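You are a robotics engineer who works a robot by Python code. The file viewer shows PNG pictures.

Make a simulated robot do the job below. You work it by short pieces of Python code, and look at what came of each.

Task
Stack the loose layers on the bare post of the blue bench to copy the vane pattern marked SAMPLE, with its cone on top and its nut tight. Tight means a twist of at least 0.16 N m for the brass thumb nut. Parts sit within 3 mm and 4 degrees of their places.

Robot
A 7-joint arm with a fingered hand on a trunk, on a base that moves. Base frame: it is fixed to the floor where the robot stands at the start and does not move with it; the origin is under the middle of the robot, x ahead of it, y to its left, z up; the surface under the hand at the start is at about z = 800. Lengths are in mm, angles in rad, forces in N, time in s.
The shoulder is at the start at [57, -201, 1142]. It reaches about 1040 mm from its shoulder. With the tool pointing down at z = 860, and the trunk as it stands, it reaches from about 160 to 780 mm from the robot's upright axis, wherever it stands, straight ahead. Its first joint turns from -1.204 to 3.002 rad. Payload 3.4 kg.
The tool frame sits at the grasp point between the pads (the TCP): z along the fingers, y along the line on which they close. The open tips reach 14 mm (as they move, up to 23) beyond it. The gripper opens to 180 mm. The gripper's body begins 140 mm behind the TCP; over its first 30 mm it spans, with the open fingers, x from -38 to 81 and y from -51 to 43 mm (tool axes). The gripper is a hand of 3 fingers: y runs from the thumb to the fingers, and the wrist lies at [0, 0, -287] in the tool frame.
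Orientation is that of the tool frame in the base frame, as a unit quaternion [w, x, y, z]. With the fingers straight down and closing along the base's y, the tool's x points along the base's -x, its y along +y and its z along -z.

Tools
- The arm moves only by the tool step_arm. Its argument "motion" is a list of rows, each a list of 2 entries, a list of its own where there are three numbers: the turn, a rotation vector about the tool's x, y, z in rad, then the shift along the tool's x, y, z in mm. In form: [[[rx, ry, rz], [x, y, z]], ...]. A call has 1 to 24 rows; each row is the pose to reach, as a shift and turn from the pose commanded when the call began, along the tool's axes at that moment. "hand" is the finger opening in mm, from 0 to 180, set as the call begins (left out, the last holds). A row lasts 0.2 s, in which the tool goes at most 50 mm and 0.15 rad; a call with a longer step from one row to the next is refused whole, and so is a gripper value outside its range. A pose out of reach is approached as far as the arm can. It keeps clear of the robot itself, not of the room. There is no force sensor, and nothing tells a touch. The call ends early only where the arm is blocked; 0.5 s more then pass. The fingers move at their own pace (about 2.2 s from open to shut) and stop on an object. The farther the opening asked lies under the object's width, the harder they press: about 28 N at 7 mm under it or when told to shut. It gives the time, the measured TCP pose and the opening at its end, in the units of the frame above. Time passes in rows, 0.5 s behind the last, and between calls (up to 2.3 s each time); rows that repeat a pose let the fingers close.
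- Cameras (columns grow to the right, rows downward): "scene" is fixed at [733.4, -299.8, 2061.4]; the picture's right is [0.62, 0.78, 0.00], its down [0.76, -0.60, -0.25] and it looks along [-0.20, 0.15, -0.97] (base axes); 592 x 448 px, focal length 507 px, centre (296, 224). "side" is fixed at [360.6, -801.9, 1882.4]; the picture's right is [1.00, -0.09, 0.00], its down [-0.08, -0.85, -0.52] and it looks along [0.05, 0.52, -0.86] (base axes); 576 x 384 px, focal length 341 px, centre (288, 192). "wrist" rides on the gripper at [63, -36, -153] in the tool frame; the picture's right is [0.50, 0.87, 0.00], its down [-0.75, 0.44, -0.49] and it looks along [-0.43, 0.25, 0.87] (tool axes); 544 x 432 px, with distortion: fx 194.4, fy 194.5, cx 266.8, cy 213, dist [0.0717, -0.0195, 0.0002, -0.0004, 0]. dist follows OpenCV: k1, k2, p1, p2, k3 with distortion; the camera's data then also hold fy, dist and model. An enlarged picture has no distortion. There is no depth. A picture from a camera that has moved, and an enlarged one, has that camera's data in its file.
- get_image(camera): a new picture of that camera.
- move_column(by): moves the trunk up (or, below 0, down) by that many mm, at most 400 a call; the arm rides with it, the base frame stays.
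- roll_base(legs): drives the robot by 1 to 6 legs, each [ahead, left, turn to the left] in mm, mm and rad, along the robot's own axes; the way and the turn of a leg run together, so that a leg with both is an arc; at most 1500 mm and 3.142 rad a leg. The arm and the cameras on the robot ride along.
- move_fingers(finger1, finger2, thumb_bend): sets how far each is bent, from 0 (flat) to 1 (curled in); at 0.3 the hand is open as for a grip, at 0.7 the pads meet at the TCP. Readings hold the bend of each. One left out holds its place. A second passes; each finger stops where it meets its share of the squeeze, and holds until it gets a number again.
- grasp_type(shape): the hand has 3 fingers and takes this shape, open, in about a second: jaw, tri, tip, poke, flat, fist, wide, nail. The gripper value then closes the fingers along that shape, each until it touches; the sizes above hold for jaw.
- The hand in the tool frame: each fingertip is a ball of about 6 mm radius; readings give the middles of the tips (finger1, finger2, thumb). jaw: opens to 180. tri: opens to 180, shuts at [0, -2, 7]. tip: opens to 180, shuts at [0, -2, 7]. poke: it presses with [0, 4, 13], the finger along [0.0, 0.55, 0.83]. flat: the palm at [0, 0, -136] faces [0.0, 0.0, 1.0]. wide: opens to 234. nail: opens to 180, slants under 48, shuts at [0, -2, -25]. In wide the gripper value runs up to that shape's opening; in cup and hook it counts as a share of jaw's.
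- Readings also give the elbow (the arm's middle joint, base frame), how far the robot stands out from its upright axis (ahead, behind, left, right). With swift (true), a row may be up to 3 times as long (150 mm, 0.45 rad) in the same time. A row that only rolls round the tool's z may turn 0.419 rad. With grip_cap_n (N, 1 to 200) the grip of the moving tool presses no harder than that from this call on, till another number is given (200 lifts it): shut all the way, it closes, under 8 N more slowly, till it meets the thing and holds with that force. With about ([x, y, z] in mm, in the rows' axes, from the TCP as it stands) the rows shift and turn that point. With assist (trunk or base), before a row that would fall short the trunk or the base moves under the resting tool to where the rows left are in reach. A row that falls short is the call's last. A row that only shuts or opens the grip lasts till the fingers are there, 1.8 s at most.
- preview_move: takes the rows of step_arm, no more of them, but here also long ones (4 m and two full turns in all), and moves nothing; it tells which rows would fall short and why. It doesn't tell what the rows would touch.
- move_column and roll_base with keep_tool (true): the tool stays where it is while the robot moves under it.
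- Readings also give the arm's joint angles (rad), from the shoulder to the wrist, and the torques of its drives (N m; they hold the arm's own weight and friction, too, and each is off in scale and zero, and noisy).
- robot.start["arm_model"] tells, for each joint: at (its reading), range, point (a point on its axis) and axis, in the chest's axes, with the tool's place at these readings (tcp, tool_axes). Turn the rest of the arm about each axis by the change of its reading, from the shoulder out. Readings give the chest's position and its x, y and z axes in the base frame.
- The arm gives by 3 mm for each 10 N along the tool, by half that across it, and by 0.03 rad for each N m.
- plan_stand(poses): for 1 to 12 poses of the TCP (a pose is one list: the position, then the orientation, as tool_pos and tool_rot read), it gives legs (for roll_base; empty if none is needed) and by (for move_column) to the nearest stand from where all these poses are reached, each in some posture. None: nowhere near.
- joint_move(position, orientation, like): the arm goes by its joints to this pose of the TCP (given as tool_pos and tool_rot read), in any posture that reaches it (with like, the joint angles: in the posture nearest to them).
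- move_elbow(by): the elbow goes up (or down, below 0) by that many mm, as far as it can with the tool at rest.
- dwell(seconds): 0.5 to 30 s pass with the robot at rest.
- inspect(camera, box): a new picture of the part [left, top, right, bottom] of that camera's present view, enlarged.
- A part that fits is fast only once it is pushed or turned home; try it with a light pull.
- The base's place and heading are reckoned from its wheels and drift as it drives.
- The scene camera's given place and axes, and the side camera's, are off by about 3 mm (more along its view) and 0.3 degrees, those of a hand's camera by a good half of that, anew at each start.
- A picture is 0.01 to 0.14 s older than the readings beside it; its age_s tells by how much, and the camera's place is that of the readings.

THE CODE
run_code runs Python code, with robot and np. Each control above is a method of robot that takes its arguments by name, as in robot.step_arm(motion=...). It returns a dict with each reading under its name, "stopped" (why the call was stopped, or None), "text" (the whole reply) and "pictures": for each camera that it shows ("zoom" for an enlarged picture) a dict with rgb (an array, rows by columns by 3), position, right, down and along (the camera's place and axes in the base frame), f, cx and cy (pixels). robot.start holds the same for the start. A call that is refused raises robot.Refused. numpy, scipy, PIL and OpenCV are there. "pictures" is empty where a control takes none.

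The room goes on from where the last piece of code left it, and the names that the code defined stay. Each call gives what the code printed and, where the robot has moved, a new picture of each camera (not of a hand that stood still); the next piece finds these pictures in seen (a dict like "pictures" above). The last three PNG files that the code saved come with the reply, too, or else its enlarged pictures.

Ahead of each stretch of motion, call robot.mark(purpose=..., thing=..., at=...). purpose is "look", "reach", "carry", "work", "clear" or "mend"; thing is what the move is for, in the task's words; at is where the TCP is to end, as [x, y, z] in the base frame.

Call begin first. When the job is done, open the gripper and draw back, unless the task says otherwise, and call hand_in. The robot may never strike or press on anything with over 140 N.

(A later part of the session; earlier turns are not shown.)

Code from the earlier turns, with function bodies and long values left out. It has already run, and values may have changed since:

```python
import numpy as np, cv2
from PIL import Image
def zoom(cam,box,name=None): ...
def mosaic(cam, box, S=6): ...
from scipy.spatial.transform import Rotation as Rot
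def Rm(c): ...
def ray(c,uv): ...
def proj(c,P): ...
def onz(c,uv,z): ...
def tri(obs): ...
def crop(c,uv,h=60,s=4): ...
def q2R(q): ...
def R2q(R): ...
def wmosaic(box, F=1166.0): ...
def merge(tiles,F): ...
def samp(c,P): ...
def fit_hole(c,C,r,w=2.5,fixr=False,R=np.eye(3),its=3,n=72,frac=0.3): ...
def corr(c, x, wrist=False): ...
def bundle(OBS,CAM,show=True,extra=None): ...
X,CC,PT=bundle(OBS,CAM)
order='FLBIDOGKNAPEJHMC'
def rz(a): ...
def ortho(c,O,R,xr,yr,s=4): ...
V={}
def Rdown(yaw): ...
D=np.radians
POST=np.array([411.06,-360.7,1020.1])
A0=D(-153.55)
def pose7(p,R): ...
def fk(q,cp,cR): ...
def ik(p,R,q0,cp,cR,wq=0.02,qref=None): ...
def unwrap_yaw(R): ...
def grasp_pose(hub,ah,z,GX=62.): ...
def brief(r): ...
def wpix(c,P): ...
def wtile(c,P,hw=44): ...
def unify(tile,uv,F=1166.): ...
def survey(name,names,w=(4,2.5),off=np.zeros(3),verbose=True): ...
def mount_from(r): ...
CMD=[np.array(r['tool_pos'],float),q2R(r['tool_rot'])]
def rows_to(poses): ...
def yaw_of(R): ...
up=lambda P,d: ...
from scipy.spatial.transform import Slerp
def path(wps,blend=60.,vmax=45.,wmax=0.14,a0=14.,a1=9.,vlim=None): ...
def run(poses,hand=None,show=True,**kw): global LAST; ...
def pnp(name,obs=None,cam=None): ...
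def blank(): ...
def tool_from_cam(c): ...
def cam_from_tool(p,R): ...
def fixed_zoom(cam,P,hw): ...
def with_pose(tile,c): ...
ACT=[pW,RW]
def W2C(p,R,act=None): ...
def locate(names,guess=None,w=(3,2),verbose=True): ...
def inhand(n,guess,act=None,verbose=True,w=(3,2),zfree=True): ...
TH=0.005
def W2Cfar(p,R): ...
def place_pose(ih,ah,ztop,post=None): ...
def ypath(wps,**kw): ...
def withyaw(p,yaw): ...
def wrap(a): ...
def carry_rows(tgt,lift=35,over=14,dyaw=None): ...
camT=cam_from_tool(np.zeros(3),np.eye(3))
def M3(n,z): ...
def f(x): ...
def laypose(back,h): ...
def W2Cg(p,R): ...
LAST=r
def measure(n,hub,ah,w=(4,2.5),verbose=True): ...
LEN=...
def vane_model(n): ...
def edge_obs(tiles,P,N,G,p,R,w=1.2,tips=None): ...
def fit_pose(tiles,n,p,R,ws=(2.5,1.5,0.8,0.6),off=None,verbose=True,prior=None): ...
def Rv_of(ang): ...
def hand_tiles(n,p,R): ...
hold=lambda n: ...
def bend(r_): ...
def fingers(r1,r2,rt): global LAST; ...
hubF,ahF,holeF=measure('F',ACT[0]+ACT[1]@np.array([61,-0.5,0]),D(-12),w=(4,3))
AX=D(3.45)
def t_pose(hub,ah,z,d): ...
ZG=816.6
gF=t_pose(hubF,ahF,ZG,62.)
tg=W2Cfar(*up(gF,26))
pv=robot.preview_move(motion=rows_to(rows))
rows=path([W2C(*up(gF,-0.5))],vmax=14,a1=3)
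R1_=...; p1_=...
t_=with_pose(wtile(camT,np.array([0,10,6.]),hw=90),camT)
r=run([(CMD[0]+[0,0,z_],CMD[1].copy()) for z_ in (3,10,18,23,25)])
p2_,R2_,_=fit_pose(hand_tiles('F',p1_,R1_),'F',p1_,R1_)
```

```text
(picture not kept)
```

```python
t2_=with_pose(wtile(camT,np.array([0,10,6.]),hw=90),camT)
A_=t_['rgb'].astype(np.float32);B_=t2_['rgb'].astype(np.float32)
for nm,(u,v) in dict(hub=(412,300),hole=(316,238),pin=(222,215),corner=(167,78),c2=(104,196),paint=(238,128)).items():
    h=16 if nm!='hub' else 34
    a_=cv2.cvtColor(A_[v-h:v+h,u-h:u+h],cv2.COLOR_RGB2GRAY);b_=cv2.cvtColor(B_[v-h:v+h,u-h:u+h],cv2.COLOR_RGB2GRAY)
    M=np.eye(2,3,dtype=np.float32); _,M=cv2.findTransformECC(a_,b_,M,cv2.MOTION_TRANSLATION); print(nm,M[:,2])
print(t_['f'])
tl=hand_tiles('F',p1_,R1_)
for i in range(2):
    p2_,R2_,_=fit_pose(tl,'F',p1_ if i==0 else p2_,R1_ if i==0 else R2_,ws=(1.,0.8,0.6,0.6,0.5))
def draw(t,n,p,R):
    P,N,G=vane_model(n); im=cv2.resize(t['rgb'],None,fx=1.5,fy=1.5,interpolation=cv2.INTER_CUBIC)
    for u in proj(t,p+P@R.T)*1.5: cv2.circle(im,(int(u[0]),int(u[1])),1,(255,0,255),-1)
    return im
Image.fromarray(np.hstack([draw(t,'F',p2_,R2_) for t in tl])).save('c.png')
```

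```text
hub [ 0.46 -0.02]
hole [ 0.36 -0.17]
pin [ 0.43 -0.06]
corner [ 1.68 -2.19]
Traceback (most recent call last):
  File "code46", line 6, in <module>
    M=np.eye(2,3,dtype=np.float32); _,M=cv2.findTransformECC(a_,b_,M,cv2.MOTION_TRANSLATION); print(nm,M[:,2])
                                        ~~~~~~~~~~~~~~~~~~~~^^^^^^^^^^^^^^^^^^^^^^^^^^^^^^^^
cv2.error: OpenCV(4.12.0) /io/opencv/modules/video/src/ecc.cpp:589: error: (-7:Iterations do not converge) The algorithm stopped before its convergence. The correlation is going to be minimized. Images may be uncorrelated or non-overlapped in function 'findTransformECC'
at 60 s; pictures: 492_zoom.png
```

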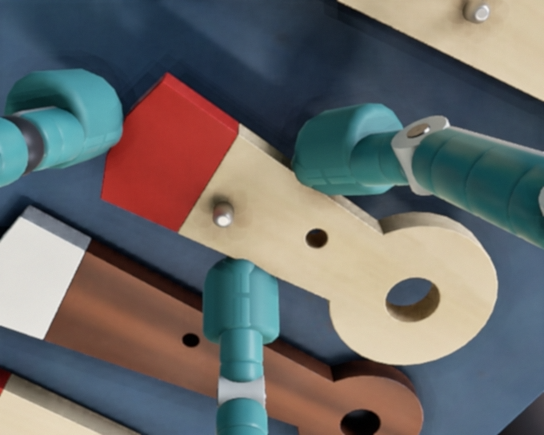

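```python
tl=hand_tiles('F',p1_,R1_)
for i in range(3):
    p2_,R2_,_=fit_pose(tl,'F',p1_ if i==0 else p2_,R1_ if i==0 else R2_,ws=(1.,0.8,0.6,0.6,0.5))
def draw(t,n,p,R):
    P,N,G=vane_model(n); im=cv2.resize(t['rgb'],None,fx=2,fy=2,interpolation=cv2.INTER_CUBIC)
    for u in proj(t,p+P@R.T)*2-.5: cv2.circle(im,(int(round(u[0])),int(round(u[1]))),1,(255,0,255),-1)
    return im
Image.fromarray(draw(tl[0],'F',p2_,R2_)).save('a.png');Image.fromarray(draw(tl[1],'F',p2_,R2_)).save('b.png')
print([ (t['f'],t['cx'],t['cy']) for t in tl])
```

```text
pose F hub [-1.88 61.83  4.31] ang -85.66 pitch(hub low +) -0.92 roll 0.85 {np.str_('ccw'): (0.02, 42), np.str_('cw'): (0.04, 38), np.str_('hole'): (0.07, 51), np.str_('hub'): (0.06, 81), np.str_('paint'): (0.29, 15), np.str_('rim'): (0.0, 59)}
pose F hub [-1.83 61.75  4.19] ang -85.65 pitch(hub low +) -0.87 roll 0.91 {np.str_('ccw'): (0.02, 42), np.str_('cw'): (0.06, 38), np.str_('hole'): (0.08, 51), np.str_('hub'): (0.06, 80), np.str_('paint'): (0.28, 9), np.str_('rim'): (0.0, 59)}
pose F hub [-1.85 61.77  4.23] ang -85.66 pitch(hub low +) -0.90 roll 0.90 {np.str_('ccw'): (0.02, 42), np.str_('cw'): (0.03, 32), np.str_('hole'): (0.08, 51), np.str_('hub'): (0.06, 80), np.str_('paint'): (0.29, 10), np.str_('rim'): (0.0, 59)}
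[(1220.4, -44.9, 158.5), (1063.6, 211.3, 285.3)]
at 60 s; pictures: a.png, b.png
```

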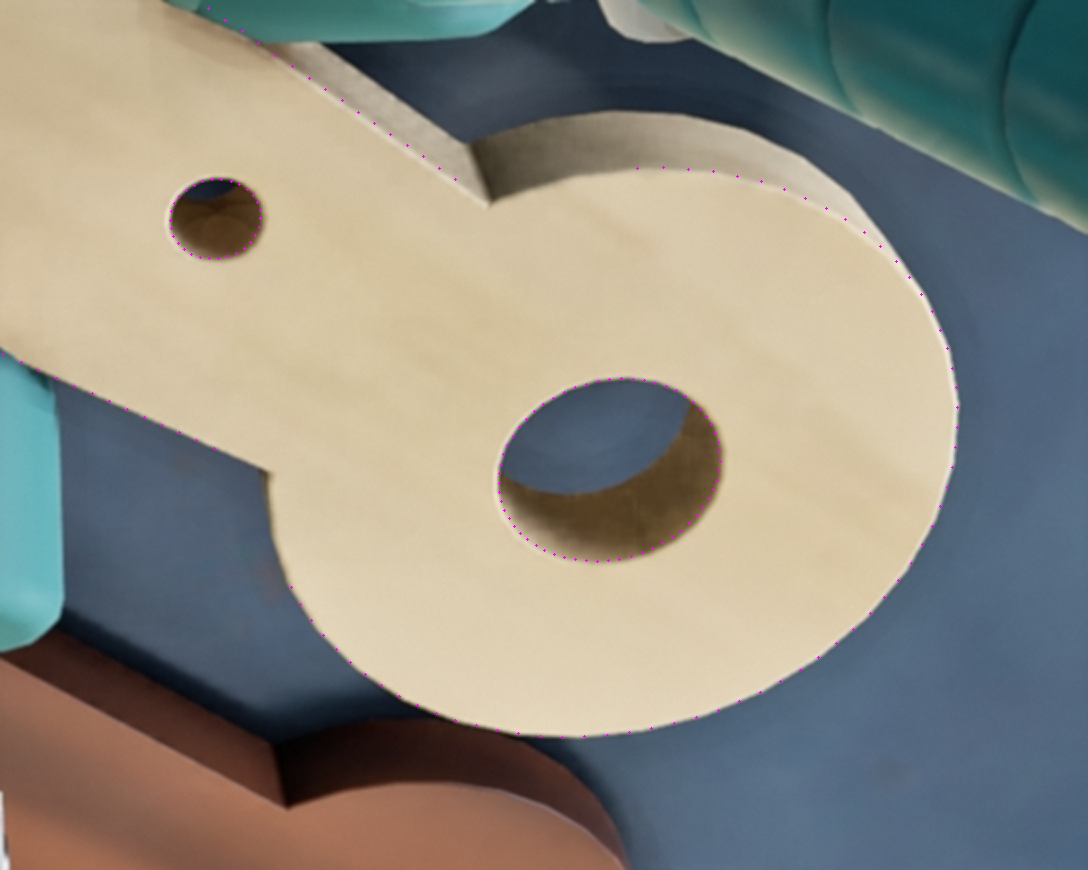

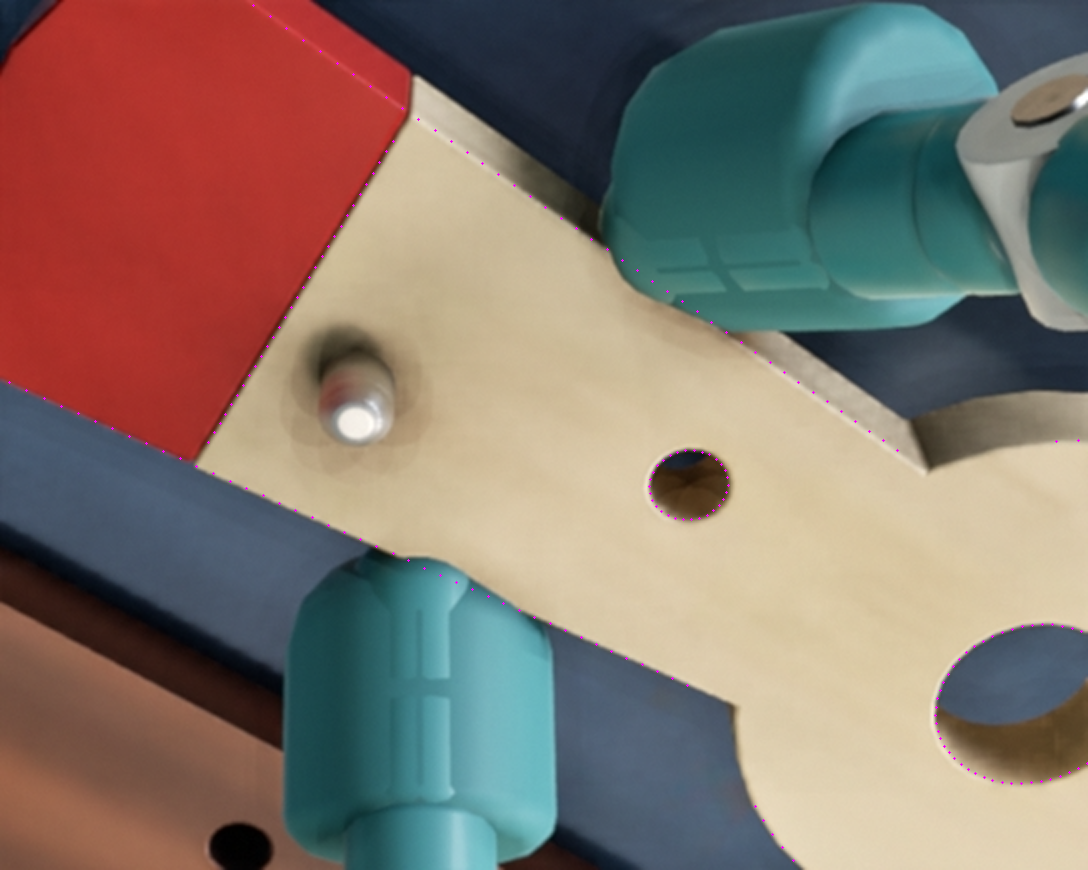

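```python
def place_pose(pv_,Rv_,ah,ztop,post=None):
    post=POST if post is None else post
    R=rz(ah)@Rv_.T
    return np.array([post[0],post[1],ztop])-R@pv_,R
def W2Cfar(p,R):
    dy=yaw_of(CMD[1])-yaw_of(ACT[1])
    return CMD[0]+rz(-TH)@(np.array(p)-ACT[0]), rz(wrap(dy))@R
def safe_run(rows,**kw):
    sub=rows if len(rows)<=24 else [rows[i] for i in np.unique(np.linspace(0,len(rows)-1,24).round().astype(int))]
    pv=robot.preview_move(motion=rows_to(sub))
    if 'every row' not in pv['text']:
        print('NOT RUN',pv['text']); raise RuntimeError('preview')
    r=run(rows,**kw)
    if r['stopped'] or 'out of reach' in r['text']: print(r['text']); raise RuntimeError('stopped')
    return r
def carry_rows(tgt,lift=45,over=8,dyaw=None,far=170):
    p0=CMD[0]; y0=yaw_of(CMD[1]); p1=tgt[0]; dy=wrap(yaw_of(tgt[1])-y0) if dyaw is None else dyaw
    d=p1[:2]-p0[:2]; L=np.linalg.norm(d)
    f=max(0.2,1-far/L)
    mid=np.r_[p0[:2]+d*f,p1[2]+over]
    wps=[(p0+[0,0,lift],CMD[1].copy()),withyaw(mid,y0+dy*min(0.75,max(0.55,f))),(p1+[0,0,over],tgt[1]),tgt]
    return path(wps,blend=[35,70,over*0.8])
pH=(p1_+p2_)/2; RH=Slerp([0,1],Rot.from_matrix([R1_,R2_]))(0.5).as_matrix()
hov=place_pose(pH,RH,A0,POST[2]+19)
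tg=W2Cfar(*hov); print(hov[0],np.degrees(yaw_of(hov[1])))
rows=carry_rows(tg,lift=30,over=6)
for p,R in rows: print((p+R@pH).round(),end=' ')
print()
r=safe_run(rows)
locate('HGOPNE',hov,w=(5,2.5))
p3_,R3_,_=fit_pose(hand_tiles('F',pH,RH),'F',pH,RH)
print('hub in W',ACT[0]+ACT[1]@pH)
Pq=np.array([POST[0],POST[1],1025.])
tS=fixed_zoom('side',Pq,24); tC=fixed_zoom('scene',Pq,24); tW=wtile(camT,pH+[0,0,10],hw=60)
Image.fromarray(np.hstack([tW['rgb'][:384],tS['rgb'],tC['rgb'][32:416]])).save('c.png')
```

```text
[ 357.47 -390.71 1043.53] 120.90590343768164
[404. -62. 845.] [403. -65. 866.] [401. -71. 886.] [398. -80. 904.] [397. -89. 923.] [397. -99. 941.] [ 398. -109.  959.] [ 399. -121.  978.] [ 401. -133.  996.] [ 404. -148. 1012.] [ 406. -164. 1024.] [ 409. -182. 1033.] [ 411. -201. 1040.] [ 413. -223. 1043.] [ 414. -246. 1044.] [ 415. -270. 1044.] [ 415. -296. 1044.] [ 414. -320. 1043.] [ 413. -340. 1043.] [ 412. -354. 1043.] [ 411. -363. 1042.] [ 411. -365. 1037.] 
t 64.6 stop None pos [356.5, -393.8, 1041.0] yaw 120.52 z-axis [-0.0002, -0.0206] w 44.1 tips [[18.9, 11.2, 6.7], [-20.6, 11.4, 7.7], [-0.2, -44.8, 7.0]]
   q [1.7, 1.899, -1.491, 2.128, 1.613, -1.751, -0.304] tq [2.71, -0.55, 9.78, 0.87, -1.07, -0.01, -0.01] elbow [-6.8, -362.9, 1267.2] chest [67.5, 202.1, 1275.3] base [58.4, 211.5, 0.003]
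   rows 22 meas-cmd [-0.71  0.47 -0.87] [0.0013, -0.0014, 0.0]
locate w19 ['Hhub', 'Ghub', 'Ghole', 'Ohub', 'Ohole', 'Phole', 'Nhub', 'Nhole', 'Ehole'] rms px 0.17 
   tool [ 357.83 -390.58 1043.41] yaw 120.92 z [-0.002, -0.0206] vs guess [ 0.37  0.12 -0.11] [0.0013, 0.0005, 0.0002]
pose F hub [-1.78 61.6   3.89] ang -85.54 pitch(hub low +) -0.55 roll 0.98 {np.str_('ccw'): (0.02, 40), np.str_('cw'): (0.25, 10), np.str_('hole'): (0.04, 60), np.str_('hub'): (0.04, 94), np.str_('paint'): (-0.0, 28), np.str_('rim'): (0.01, 52)}
hub in W [ 411.42 -360.56 1039.  ]
at 65 s; pictures: scene, wrist, side, c.png
```

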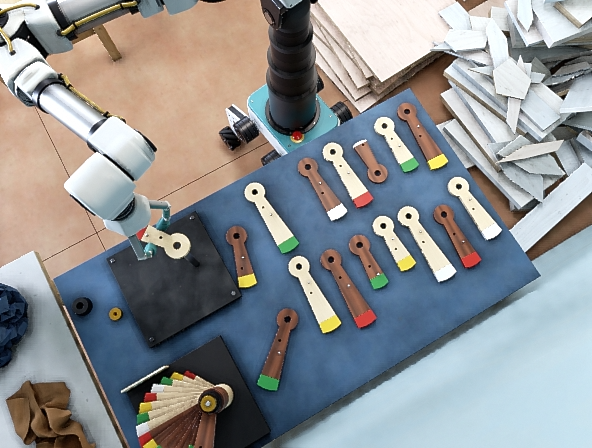

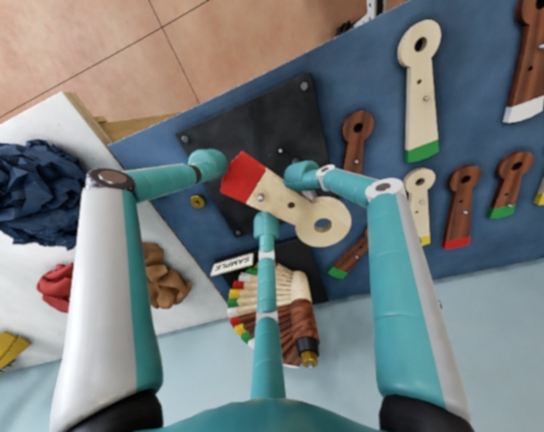

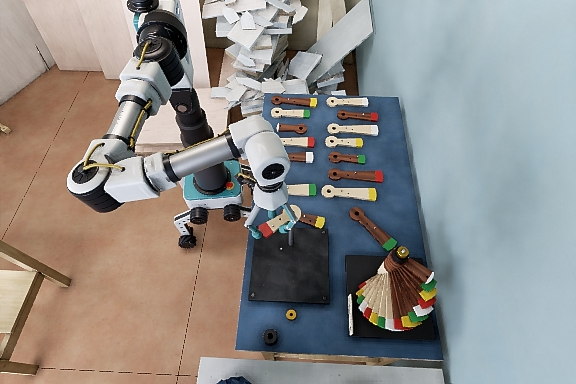

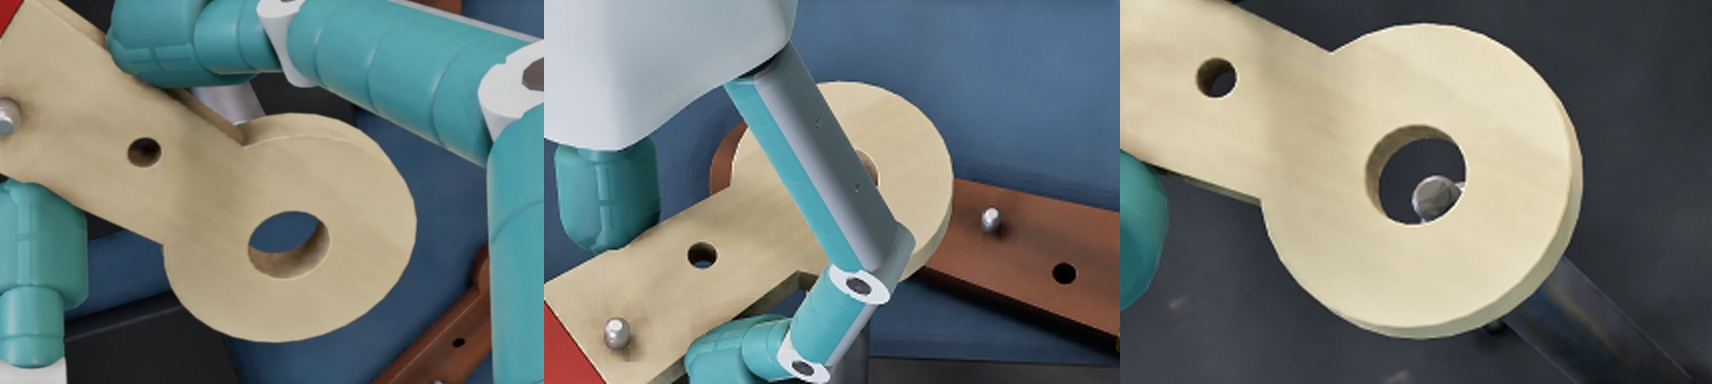

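```python
def scene_hub(P,w=2.5,cam='scene'):
    t=fixed_zoom(cam,P,40); return fit_hole(t,P,8.38,w,its=4),t
o,t=scene_hub(ACT[0]+ACT[1]@pH); print(o)
a_=A0; Ph=o['C']+38*np.array([np.cos(a_),np.sin(a_),0]); o2=fit_hole(fixed_zoom('scene',Ph,40),Ph,3.25,2.5,its=4); d=o2['C']-o['C']; print(o2,np.degrees(np.arctan2(d[1],d[0])),np.linalg.norm(d))
# overlay of the post model on the first mosaics
def circ(C,r,n=60): th=np.linspace(0,2*np.pi,n); return np.array(C)+r*np.c_[np.cos(th),np.sin(th),0*th]
def overlay(c,P,curves,half,S):
    u=proj(c,P); M=np.array([[S,0,half-S*(u[0]-.5)],[0,S,half-S*(u[1]-.5)]])
    im=cv2.warpAffine(c['rgb'],M,(2*half,2*half),flags=cv2.INTER_CUBIC)
    im=(255*(im/255.)**0.7).astype(np.uint8)
    for cu in curves:
        q=(proj(c,cu)-u)*S+half
        for v in q: cv2.circle(im,(int(round(v[0])),int(round(v[1]))),0,(255,0,0),-1)
    return im
PIN0=np.array([376.72,-377.78,826.2])
cur=[circ(POST,3.2),circ(POST-[0,0,1],4),circ(np.r_[POST[:2],997],6),circ(np.r_[POST[:2],991],8),circ(np.r_[POST[:2],820],8),circ(PIN0,1.6),circ(np.r_[PIN0[:2],820],2.5)]
ims=[np.hstack([overlay(CC[c],P,cur,220,S) for P,S in ((POST-[0,0,13],6),(np.r_[POST[:2],822],7),(PIN0-[0,0,2],12))]) for c in ('scene','side')]
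Image.fromarray(np.vstack(ims)).save('c.png')
```

```text
{'C': array([ 411.59, -360.48, 1039.  ]), 'r': np.float64(8.406901349436755), 'uv': array([310.44, 228.47]), 'inl': 0.9583333333333334, 'rms': 0.047619004988249}
{'C': array([ 377.55, -377.36, 1039.  ]), 'r': np.float64(3.3418207194268925), 'uv': array([309.26, 222.35]), 'inl': 1.0, 'rms': 0.04692805128017241} -153.62373137185375 37.99703965618184
at 65 s; pictures: c.png
```

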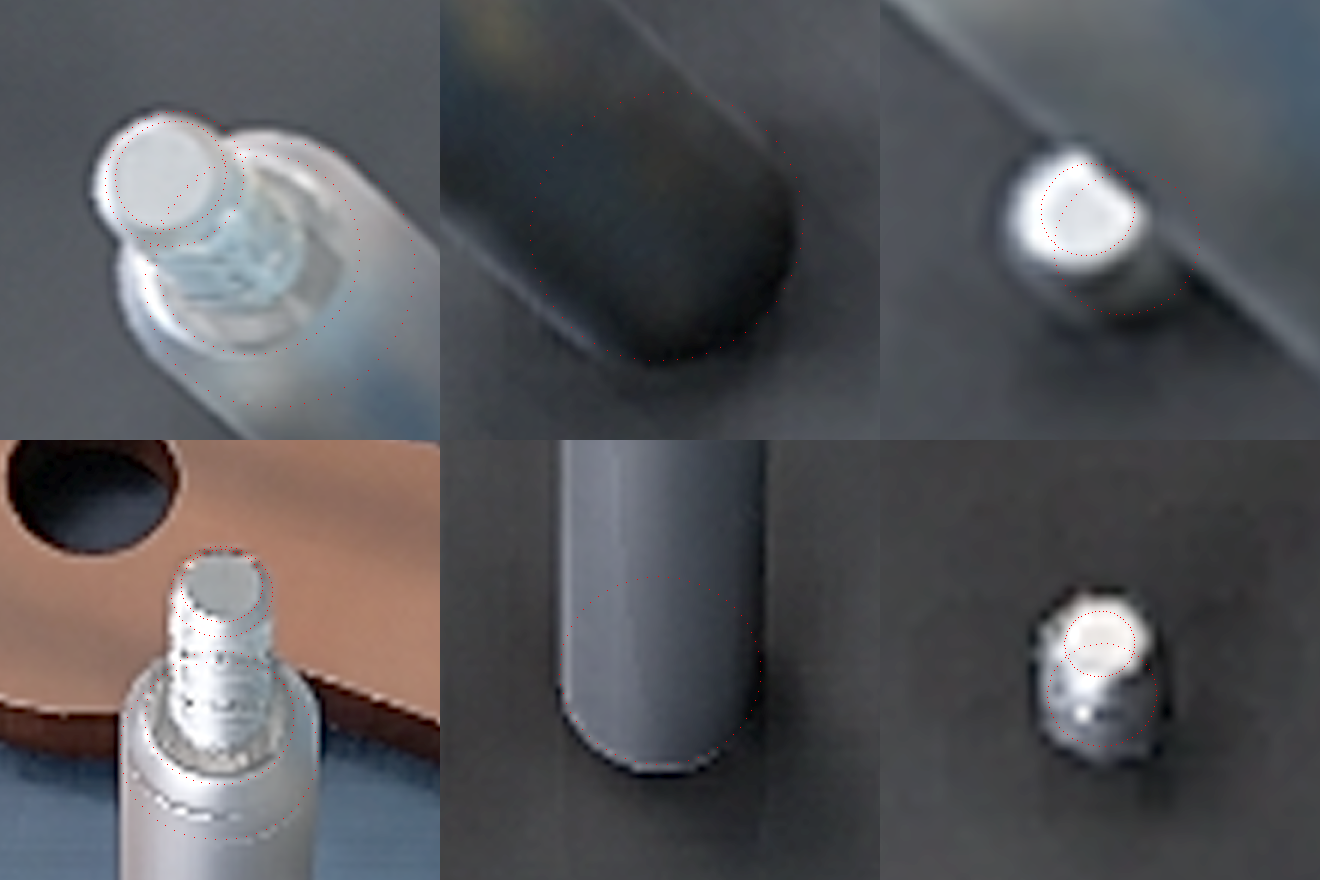

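```python
POST=np.array([410.95,-360.85,1020.1])
pH=np.array([-1.72,61.5,3.8]); RH=R3_
des=place_pose(pH,RH,A0,1009.5)
rows=path([W2C(*des)],vmax=15,a1=3)
r=safe_run(rows)
locate('HGOPN',des)
hubW=ACT[0]+ACT[1]@pH; print('hub W',hubW)
o,t=scene_hub(hubW); print(o)
tW=wtile(camT,pH+[0,0,0],hw=44)
Image.fromarray(np.hstack([tW['rgb'][:432],t['rgb'][:432]])).save('c.png')
```

```text
t 66.1 stop None pos [356.5, -394.1, 1013.8] yaw 120.52 z-axis [-0.0002, -0.0206] w 44.1 tips [[18.9, 11.2, 6.7], [-20.6, 11.4, 7.7], [-0.2, -44.8, 7.0]]
   q [1.662, 1.913, -1.543, 2.138, 1.574, -1.67, -0.307] tq [2.65, -0.2, 9.99, 1.01, -1.02, -0.01, -0.01] elbow [-12.7, -361.7, 1271.5] chest [67.4, 202.0, 1275.3] base [58.5, 211.5, 0.003]
   rows 5 meas-cmd [-0.18  0.47  1.41] [0.0003, -0.0003, 0.0001]
locate w20 ['Hhub', 'Ghub', 'Ghole', 'Ohub', 'Ohole', 'Phole', 'Nhub', 'Nhole'] rms px 0.16 
   tool [ 356.61 -390.71 1014.91] yaw 120.92 z [-0.0022, -0.0212] vs guess [-0.7   0.17  0.97] [-0.0016, 0.0013, 0.0001]
hub W [ 410.24 -360.68 1010.35]
{'C': array([ 410.41, -360.67, 1010.35]), 'r': np.float64(8.467067004760532), 'uv': array([308.18, 224.4 ]), 'inl': 0.9861111111111112, 'rms': 0.04916939179580737}
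at 66 s; pictures: scene, wrist, side, c.png
```

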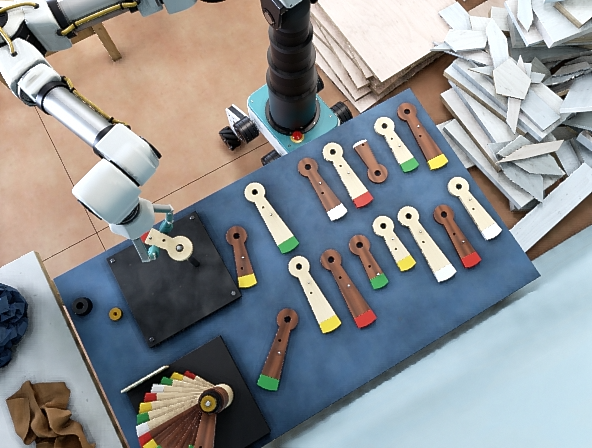

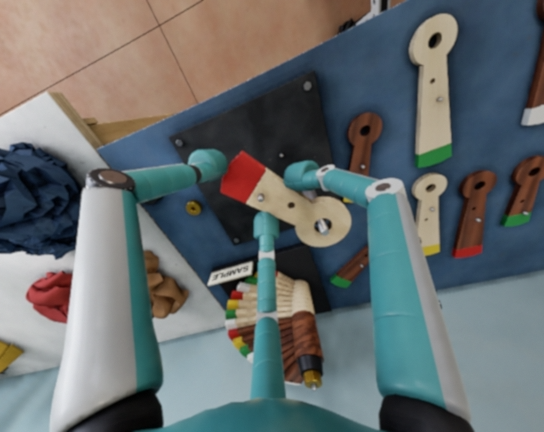

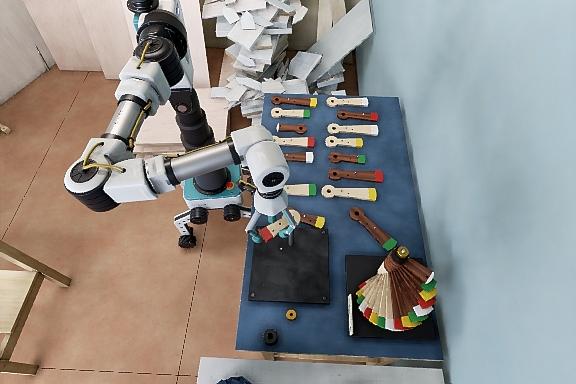

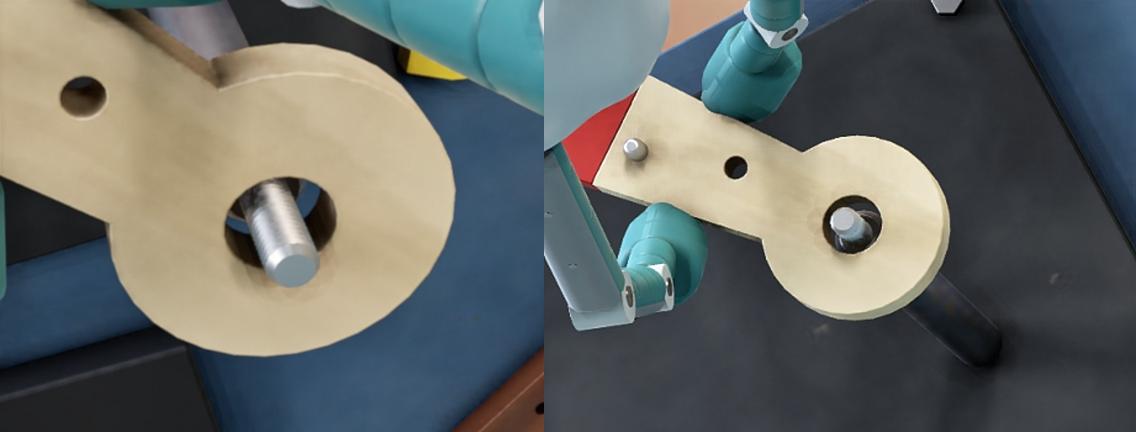

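```python
def descend_rows(des,zs):
    """rows straight down to des (map frame), lateral correction in the first row; zs = heights above des"""
    p,R=W2C(*des); return [(p+[0,0,z_],R) for z_ in zs]
des=place_pose(pH,RH,A0,965.)
rows=descend_rows(des,[42,37,32,26,18,8,2,0])
r=safe_run(rows)
locate('HGOPN',des)
p3_,R3_,_=fit_pose(hand_tiles('F',pH,RH),'F',pH,RH,ws=(1.5,0.8,0.6))
hubW=ACT[0]+ACT[1]@pH; print('hub W',hubW)
blank()
```

```text
t 68.1 stop None pos [355.8, -393.8, 968.4] yaw 120.52 z-axis [-0.0002, -0.0206] w 44.1 tips [[18.9, 11.2, 6.7], [-20.6, 11.4, 7.7], [-0.2, -44.8, 7.0]]
   q [1.635, 1.916, -1.653, 2.14, 1.51, -1.552, -0.305] tq [2.41, 0.52, 9.83, 0.88, -0.97, -0.05, -0.07] elbow [-13.8, -363.2, 1267.9] chest [67.5, 202.0, 1274.8] base [58.5, 211.5, 0.003]
   rows 8 meas-cmd [-1.58  0.94  1.48] [-0.0013, 0.001, 0.0002]
locate w21 ['Hhub', 'Ghub', 'Ghole', 'Ohub', 'Ohole', 'Nhub', 'Nhole'] rms px 0.17 
   tool [ 356.92 -390.42  969.58] yaw 120.91 z [-0.0024, -0.0211] vs guess [-0.38  0.46  0.14] [-0.0015, 0.0015, -0.0001]
pose F hub [-2.32 61.58  3.78] ang -85.13 pitch(hub low +) -0.58 roll 0.91 {np.str_('ccw'): (-0.0, 40), np.str_('cw'): (0.29, 10), np.str_('hole'): (0.04, 60), np.str_('hub'): (0.14, 38), np.str_('paint'): (-0.0, 28), np.str_('rim'): (-0.0, 47)}
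hub W [ 410.56 -360.4   965.02]
at 68 s; pictures: scene, wrist, side, c.png
```

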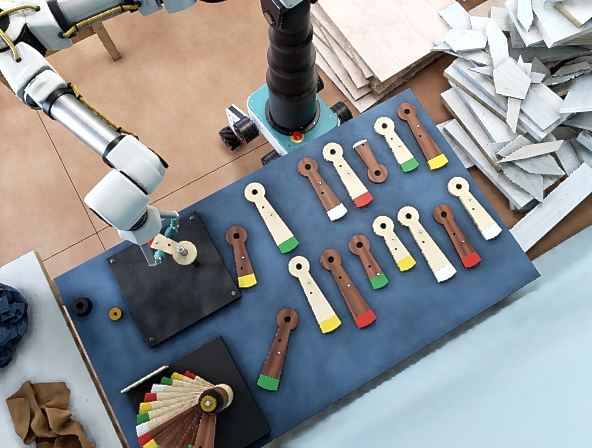

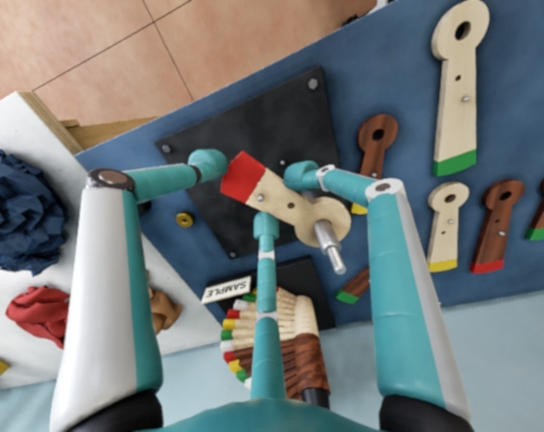

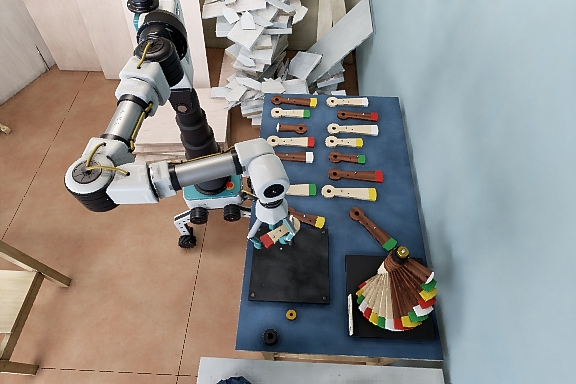

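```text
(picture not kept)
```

```python
des=place_pose(pH,RH,A0,840.)
rows=path([W2C(*des)],vmax=25,a0=8,a1=4)
r=safe_run(rows)
locate('HGOPN',des)
p3_,R3_,_=fit_pose(hand_tiles('F',p3_,R3_),'F',p3_,R3_,ws=(1.5,0.8,0.6))
hubW=ACT[0]+ACT[1]@p3_; RW_=ACT[1]@R3_; holeW=hubW+RW_@[38,0,0]; print('hub W',hubW,'hole W',holeW,'ang',np.degrees(yaw_of(RW_)),'pin',PIN0)
tC=fixed_zoom('scene',holeW,30); tS=fixed_zoom('side',holeW,30); tW=wtile(camT,p3_+R3_@[25,0,0],hw=50)
Image.fromarray(np.hstack([tW['rgb'][:384],tS['rgb'],tC['rgb'][32:416]])).save('c.png')
```

```text
t 70.5 stop None pos [356.9, -393.0, 841.6] yaw 120.67 z-axis [-0.0029, -0.0213] w 44.3 tips [[18.9, 11.2, 6.7], [-20.6, 10.1, 6.3], [-0.2, -44.8, 7.0]]
   q [1.503, 1.84, -1.904, 2.063, 1.358, -1.199, -0.267] tq [3.36, 2.53, 9.39, 1.32, -1.02, 0.01, 0.04] elbow [13.1, -370.3, 1271.0] chest [68.4, 201.4, 1272.7] base [58.5, 211.5, 0.003]
   rows 10 meas-cmd [-0.86  2.2  -0.18] [-0.0035, 0.0053, 0.0027]
locate w22 ['Hhub', 'Ohole'] rms px 0.00 
   tool [ 357.61 -390.72  843.78] yaw 120.98 z [-0.0027, -0.0203] vs guess [ 0.3   0.17 -0.66] [-0.0007, 0.0019, 0.0011]
pose F hub [-2.09 61.29  3.7 ] ang -85.36 pitch(hub low +) -0.71 roll 1.15 {np.str_('ccw'): (0.01, 40), np.str_('cw'): (0.17, 24), np.str_('hole'): (0.04, 60), np.str_('hub'): (0.25, 21), np.str_('paint'): (-0.0, 27), np.str_('rim'): (-0.01, 52)}
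hub W [ 411.22 -361.05  839.34] hole W [ 377.17 -377.92  839.3 ] ang -153.65478718197173 pin [ 376.72 -377.78  826.2 ]
at 71 s; pictures: scene, wrist, side, c.png
```

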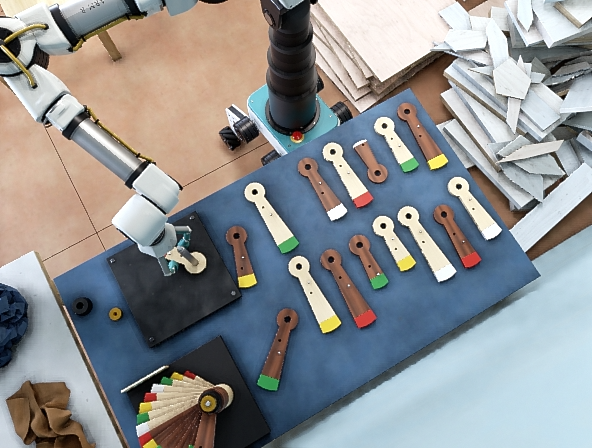

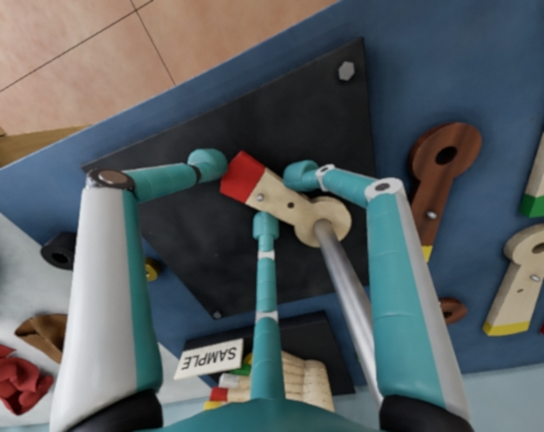

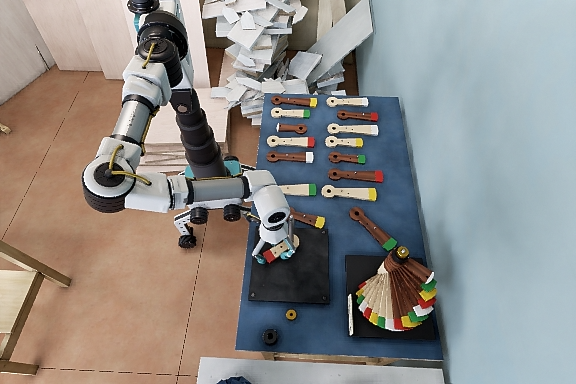

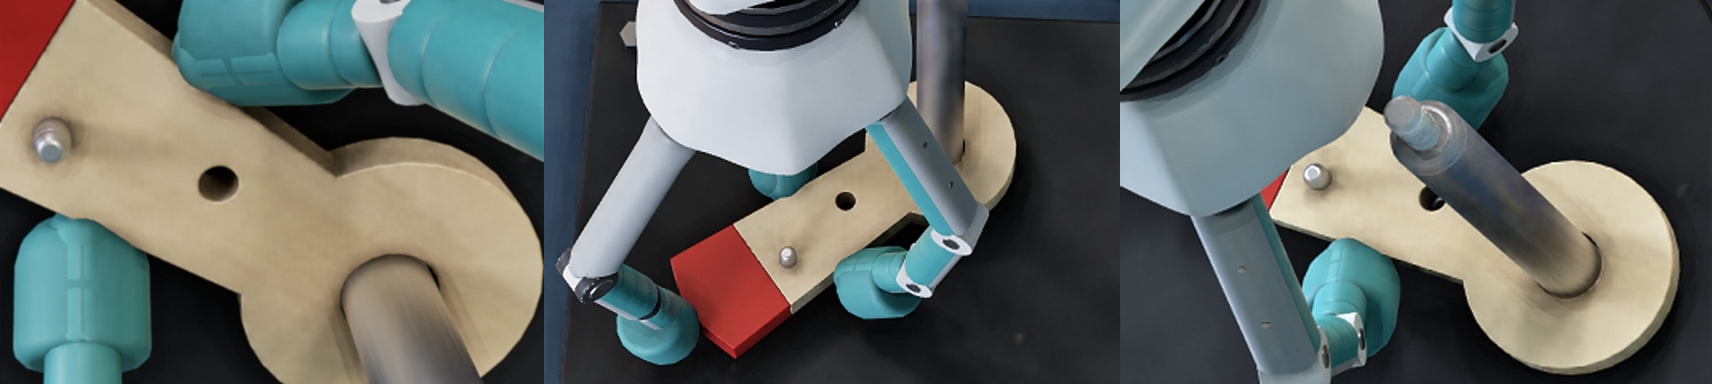

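```python
z_start=LAST['tool_pos'][2]
rows=[(CMD[0]+[0,0,-z_],CMD[1].copy()) for z_ in (3,6.5,9.5,11)]
r=safe_run(rows)
print('dz',r['tool_pos'][2]-z_start)
p4_,R4_,_=fit_pose(hand_tiles('F',p3_,R3_),'F',p3_,R3_,ws=(1.5,0.8,0.6))
tC=fixed_zoom('scene',holeW-[0,0,10],30); tS=fixed_zoom('side',holeW-[0,0,10],30); tW=wtile(camT,p3_+R3_@[25,0,0],hw=50)
Image.fromarray(np.hstack([tW['rgb'][:384],tS['rgb'],tC['rgb'][32:416]])).save('c.png')
```

```text
t 71.9 stop None pos [356.7, -395.6, 833.5] yaw 120.52 z-axis [-0.0002, -0.0206] w 45.1 tips [[19.5, 11.8, 7.2], [-21.3, 12.6, 8.1], [-0.2, -44.8, 7.0]]
   q [1.491, 1.829, -1.92, 2.049, 1.349, -1.169, -0.265] tq [3.07, 2.16, 7.64, 2.05, -0.16, 0.06, -0.07] elbow [20.3, -368.5, 1266.7] chest [67.6, 203.2, 1274.7] base [58.5, 211.5, 0.003]
   rows 4 meas-cmd [-1.06 -0.4   2.72] [-0.0028, 0.0025, 0.0]
dz -8.100000000000023
pose F hub [-0.67 61.59  4.21] ang -86.20 pitch(hub low +) -0.49 roll 0.80 {np.str_('ccw'): (0.0, 40), np.str_('cw'): (0.21, 16), np.str_('hole'): (0.04, 59), np.str_('hub'): (0.17, 33), np.str_('paint'): (-0.0, 28), np.str_('rim'): (0.0, 51)}
at 72 s; pictures: scene, wrist, side, c.png
```

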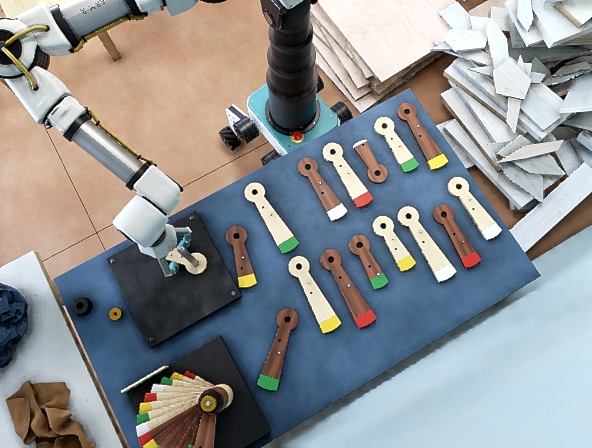

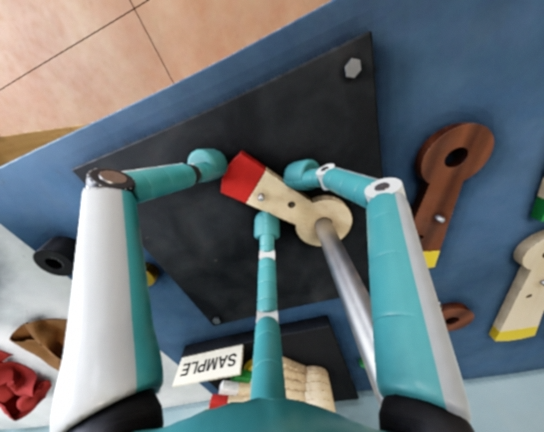

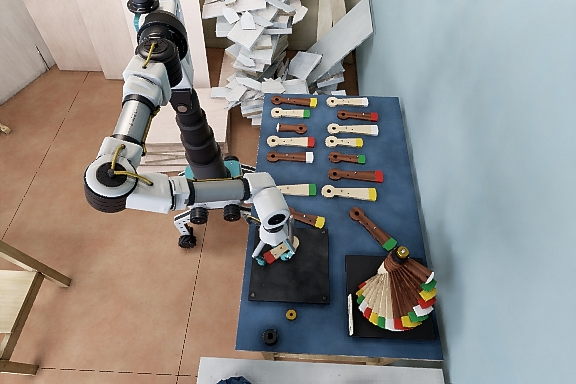

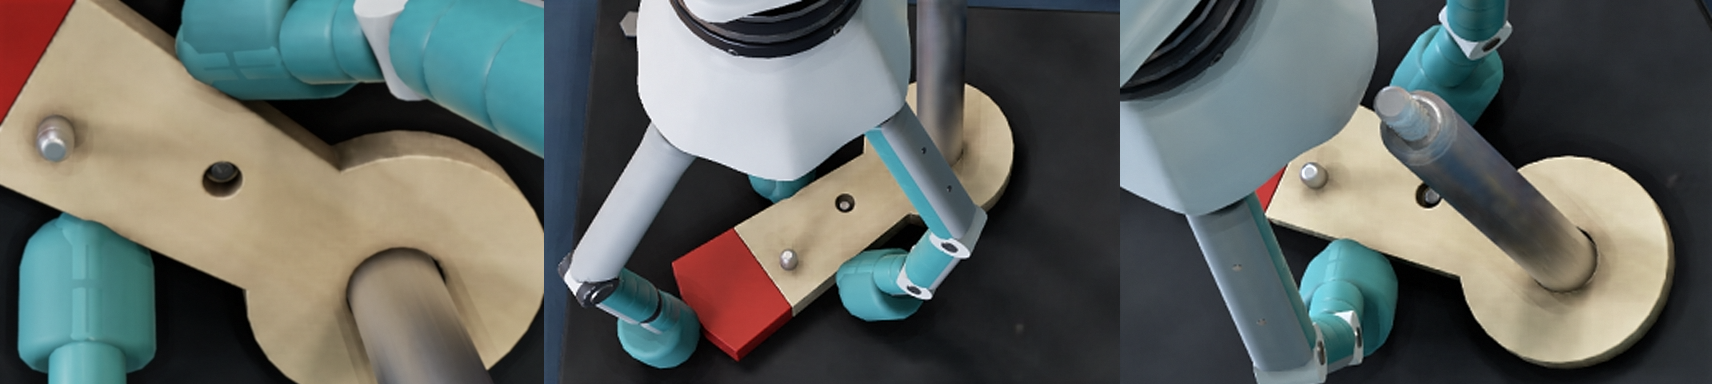

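```python
NAME={'F':'layer 1 (light, red tip)','L':'layer 2 (light, yellow tip)','B':'layer 3 (light, green tip)','I':'layer 4 (light, white tip)','D':'layer 5 (light, red tip)','O':'layer 6 (light, yellow tip)','G':'layer 7 (light, green tip)','K':'layer 8 (light, white tip)','N':'layer 9 (dark, red tip)','A':'layer 10 (dark, yellow tip)','P':'layer 11 (dark, green tip)','E':'layer 12 (dark, white tip)','J':'layer 13 (dark, red tip)','H':'layer 14 (dark, yellow tip)','M':'layer 15 (dark, green tip)','C':'layer 16 (dark, white tip)'}
loose=list(order[1:])
def mark(purpose,thing,p): robot.mark(purpose=purpose,thing=thing,at=[float(round(v,1)) for v in p])
def t_par(n):
    L=LEN[n]; d=max(62.,L-82.)
    rt=L-d+6.5
    # side fingers: r*cos30 = half width + ball
    r_=25.
    for _ in range(5): r_=(12.05+(d-r_/2)*np.tan(D(4.25))+6.5)/0.866
    return d,r_,rt
OFFW=np.array([0.3,3.4,1.5])   # map minus readings, near the post
def act_from_reading(r=None):
    r=r or LAST
    return np.array(r['tool_pos'])+OFFW, rz(TH+0.001)@q2R(r['tool_rot'])
def fetch_rows(tgt,ztop=1044.,dyaw=None):
    """from the stack: straight up past the post, over, and down to tgt"""
    p0=CMD[0]; y0=yaw_of(CMD[1]); p1=tgt[0]; dy=wrap(yaw_of(tgt[1])-y0) if dyaw is None else dyaw
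    d=p1[:2]-p0[:2]; L=np.linalg.norm(d); f=min(0.7,150/L)
    top=np.r_[p0[:2],ztop+14]
    wps=[(top,CMD[1].copy()),withyaw(np.r_[p0[:2]+d*f,ztop+8],y0+dy*0.4),(p1+[0,0,45],tgt[1]),tgt]
    return path(wps,blend=[24,70,35])
for n in order[:8]: print(n,np.round(t_par(n),1),end=' ')
print()
n='L'; d_,rs,rt=t_par(n)
mark('clear',NAME['F'],[CMD[0][0],CMD[0][1],1058])
r=fingers(rs+7.5,rs+7.5,rt+7.5)
ACT[0],ACT[1]=CMD[0]+np.array([-0.2,4.2,2.2]),rz(TH+0.001)@CMD[1]
gp=t_pose(V[n]['hub'],V[n]['ah'],ZG,d_)
rows=fetch_rows(W2Cfar(*up(gp,26)))
print(len(rows))
mark('reach',NAME[n],W2Cfar(*gp)[0])
r=safe_run(rows)
def near(P,k_=6,skip=()): return ''.join(sorted([m for m in loose if m not in skip],key=lambda m:np.linalg.norm(PT[m+'hub'][:2]-P[:2]))[:k_])
locate(near(gp[0],8),up(gp,26),w=(5,2.5))
Pq=np.array([385.,-375,830]); tS=fixed_zoom('side',Pq,30); tC=fixed_zoom('scene',Pq,34)
Image.fromarray(np.hstack([tS['rgb'],tC['rgb'][32:416]])).resize((1752,576)).save('c.png')
```

```text
F [62.  25.6 46.5] L [62.  25.6 68.5] B [62.  25.6 85.5] I [73.  26.5 88.5] D [84.  27.5 88.5] O [92.  28.1 88.5] G [97.  28.5 88.5] K [100.   28.8  88.5] 
t 73.4 stop None pos [357.5, -393.7, 832.7] yaw 120.41 z-axis [-0.0008, -0.0134] w 72.8 tips [[19.0, 8.7, 6.6], [-26.9, 13.6, 8.5], [0.3, -77.3, 6.7]]
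   q [1.491, 1.829, -1.92, 2.044, 1.36, -1.166, -0.272] tq [2.32, 3.02, 8.01, 0.87, -1.19, -0.2, 0.02] elbow [19.9, -369.5, 1268.3] chest [66.7, 203.5, 1272.7] base [58.5, 211.6, 0.003]
27
t 80.1 stop None pos [685.4, 52.5, 840.0] yaw -99.49 z-axis [-0.0013, 0.0015] w 82.6 tips [[29.5, 17.5, 8.0], [-28.3, 17.0, 7.0], [0.3, -77.3, 6.7]]
   q [1.398, 0.611, -1.674, 1.595, 1.4, -1.363, -1.963] tq [24.0, 2.45, 9.95, 2.14, -1.04, 0.0, 0.02] elbow [413.0, -184.7, 1210.6] chest [71.0, 206.6, 1276.9] base [58.4, 211.5, 0.003]
   rows 27 meas-cmd [ 1.8  -0.32 -0.4 ] [0.0015, 0.0013, -0.0068]
locate w23 ['Lhub', 'Lhole', 'Khole', 'Mhub', 'Mhole', 'Jhub', 'Jhole', 'Nhub', 'Chub', 'Ihub', 'Ihole'] rms px 0.18 
   tool [682.33  57.43 842.8 ] yaw -99.13 z [-0.0011, 0.0009] vs guess [ 1.17 -1.21  0.2 ] [0.0009, 0.0011, -0.0064]
at 80 s; pictures: scene, wrist, side, c.png
```

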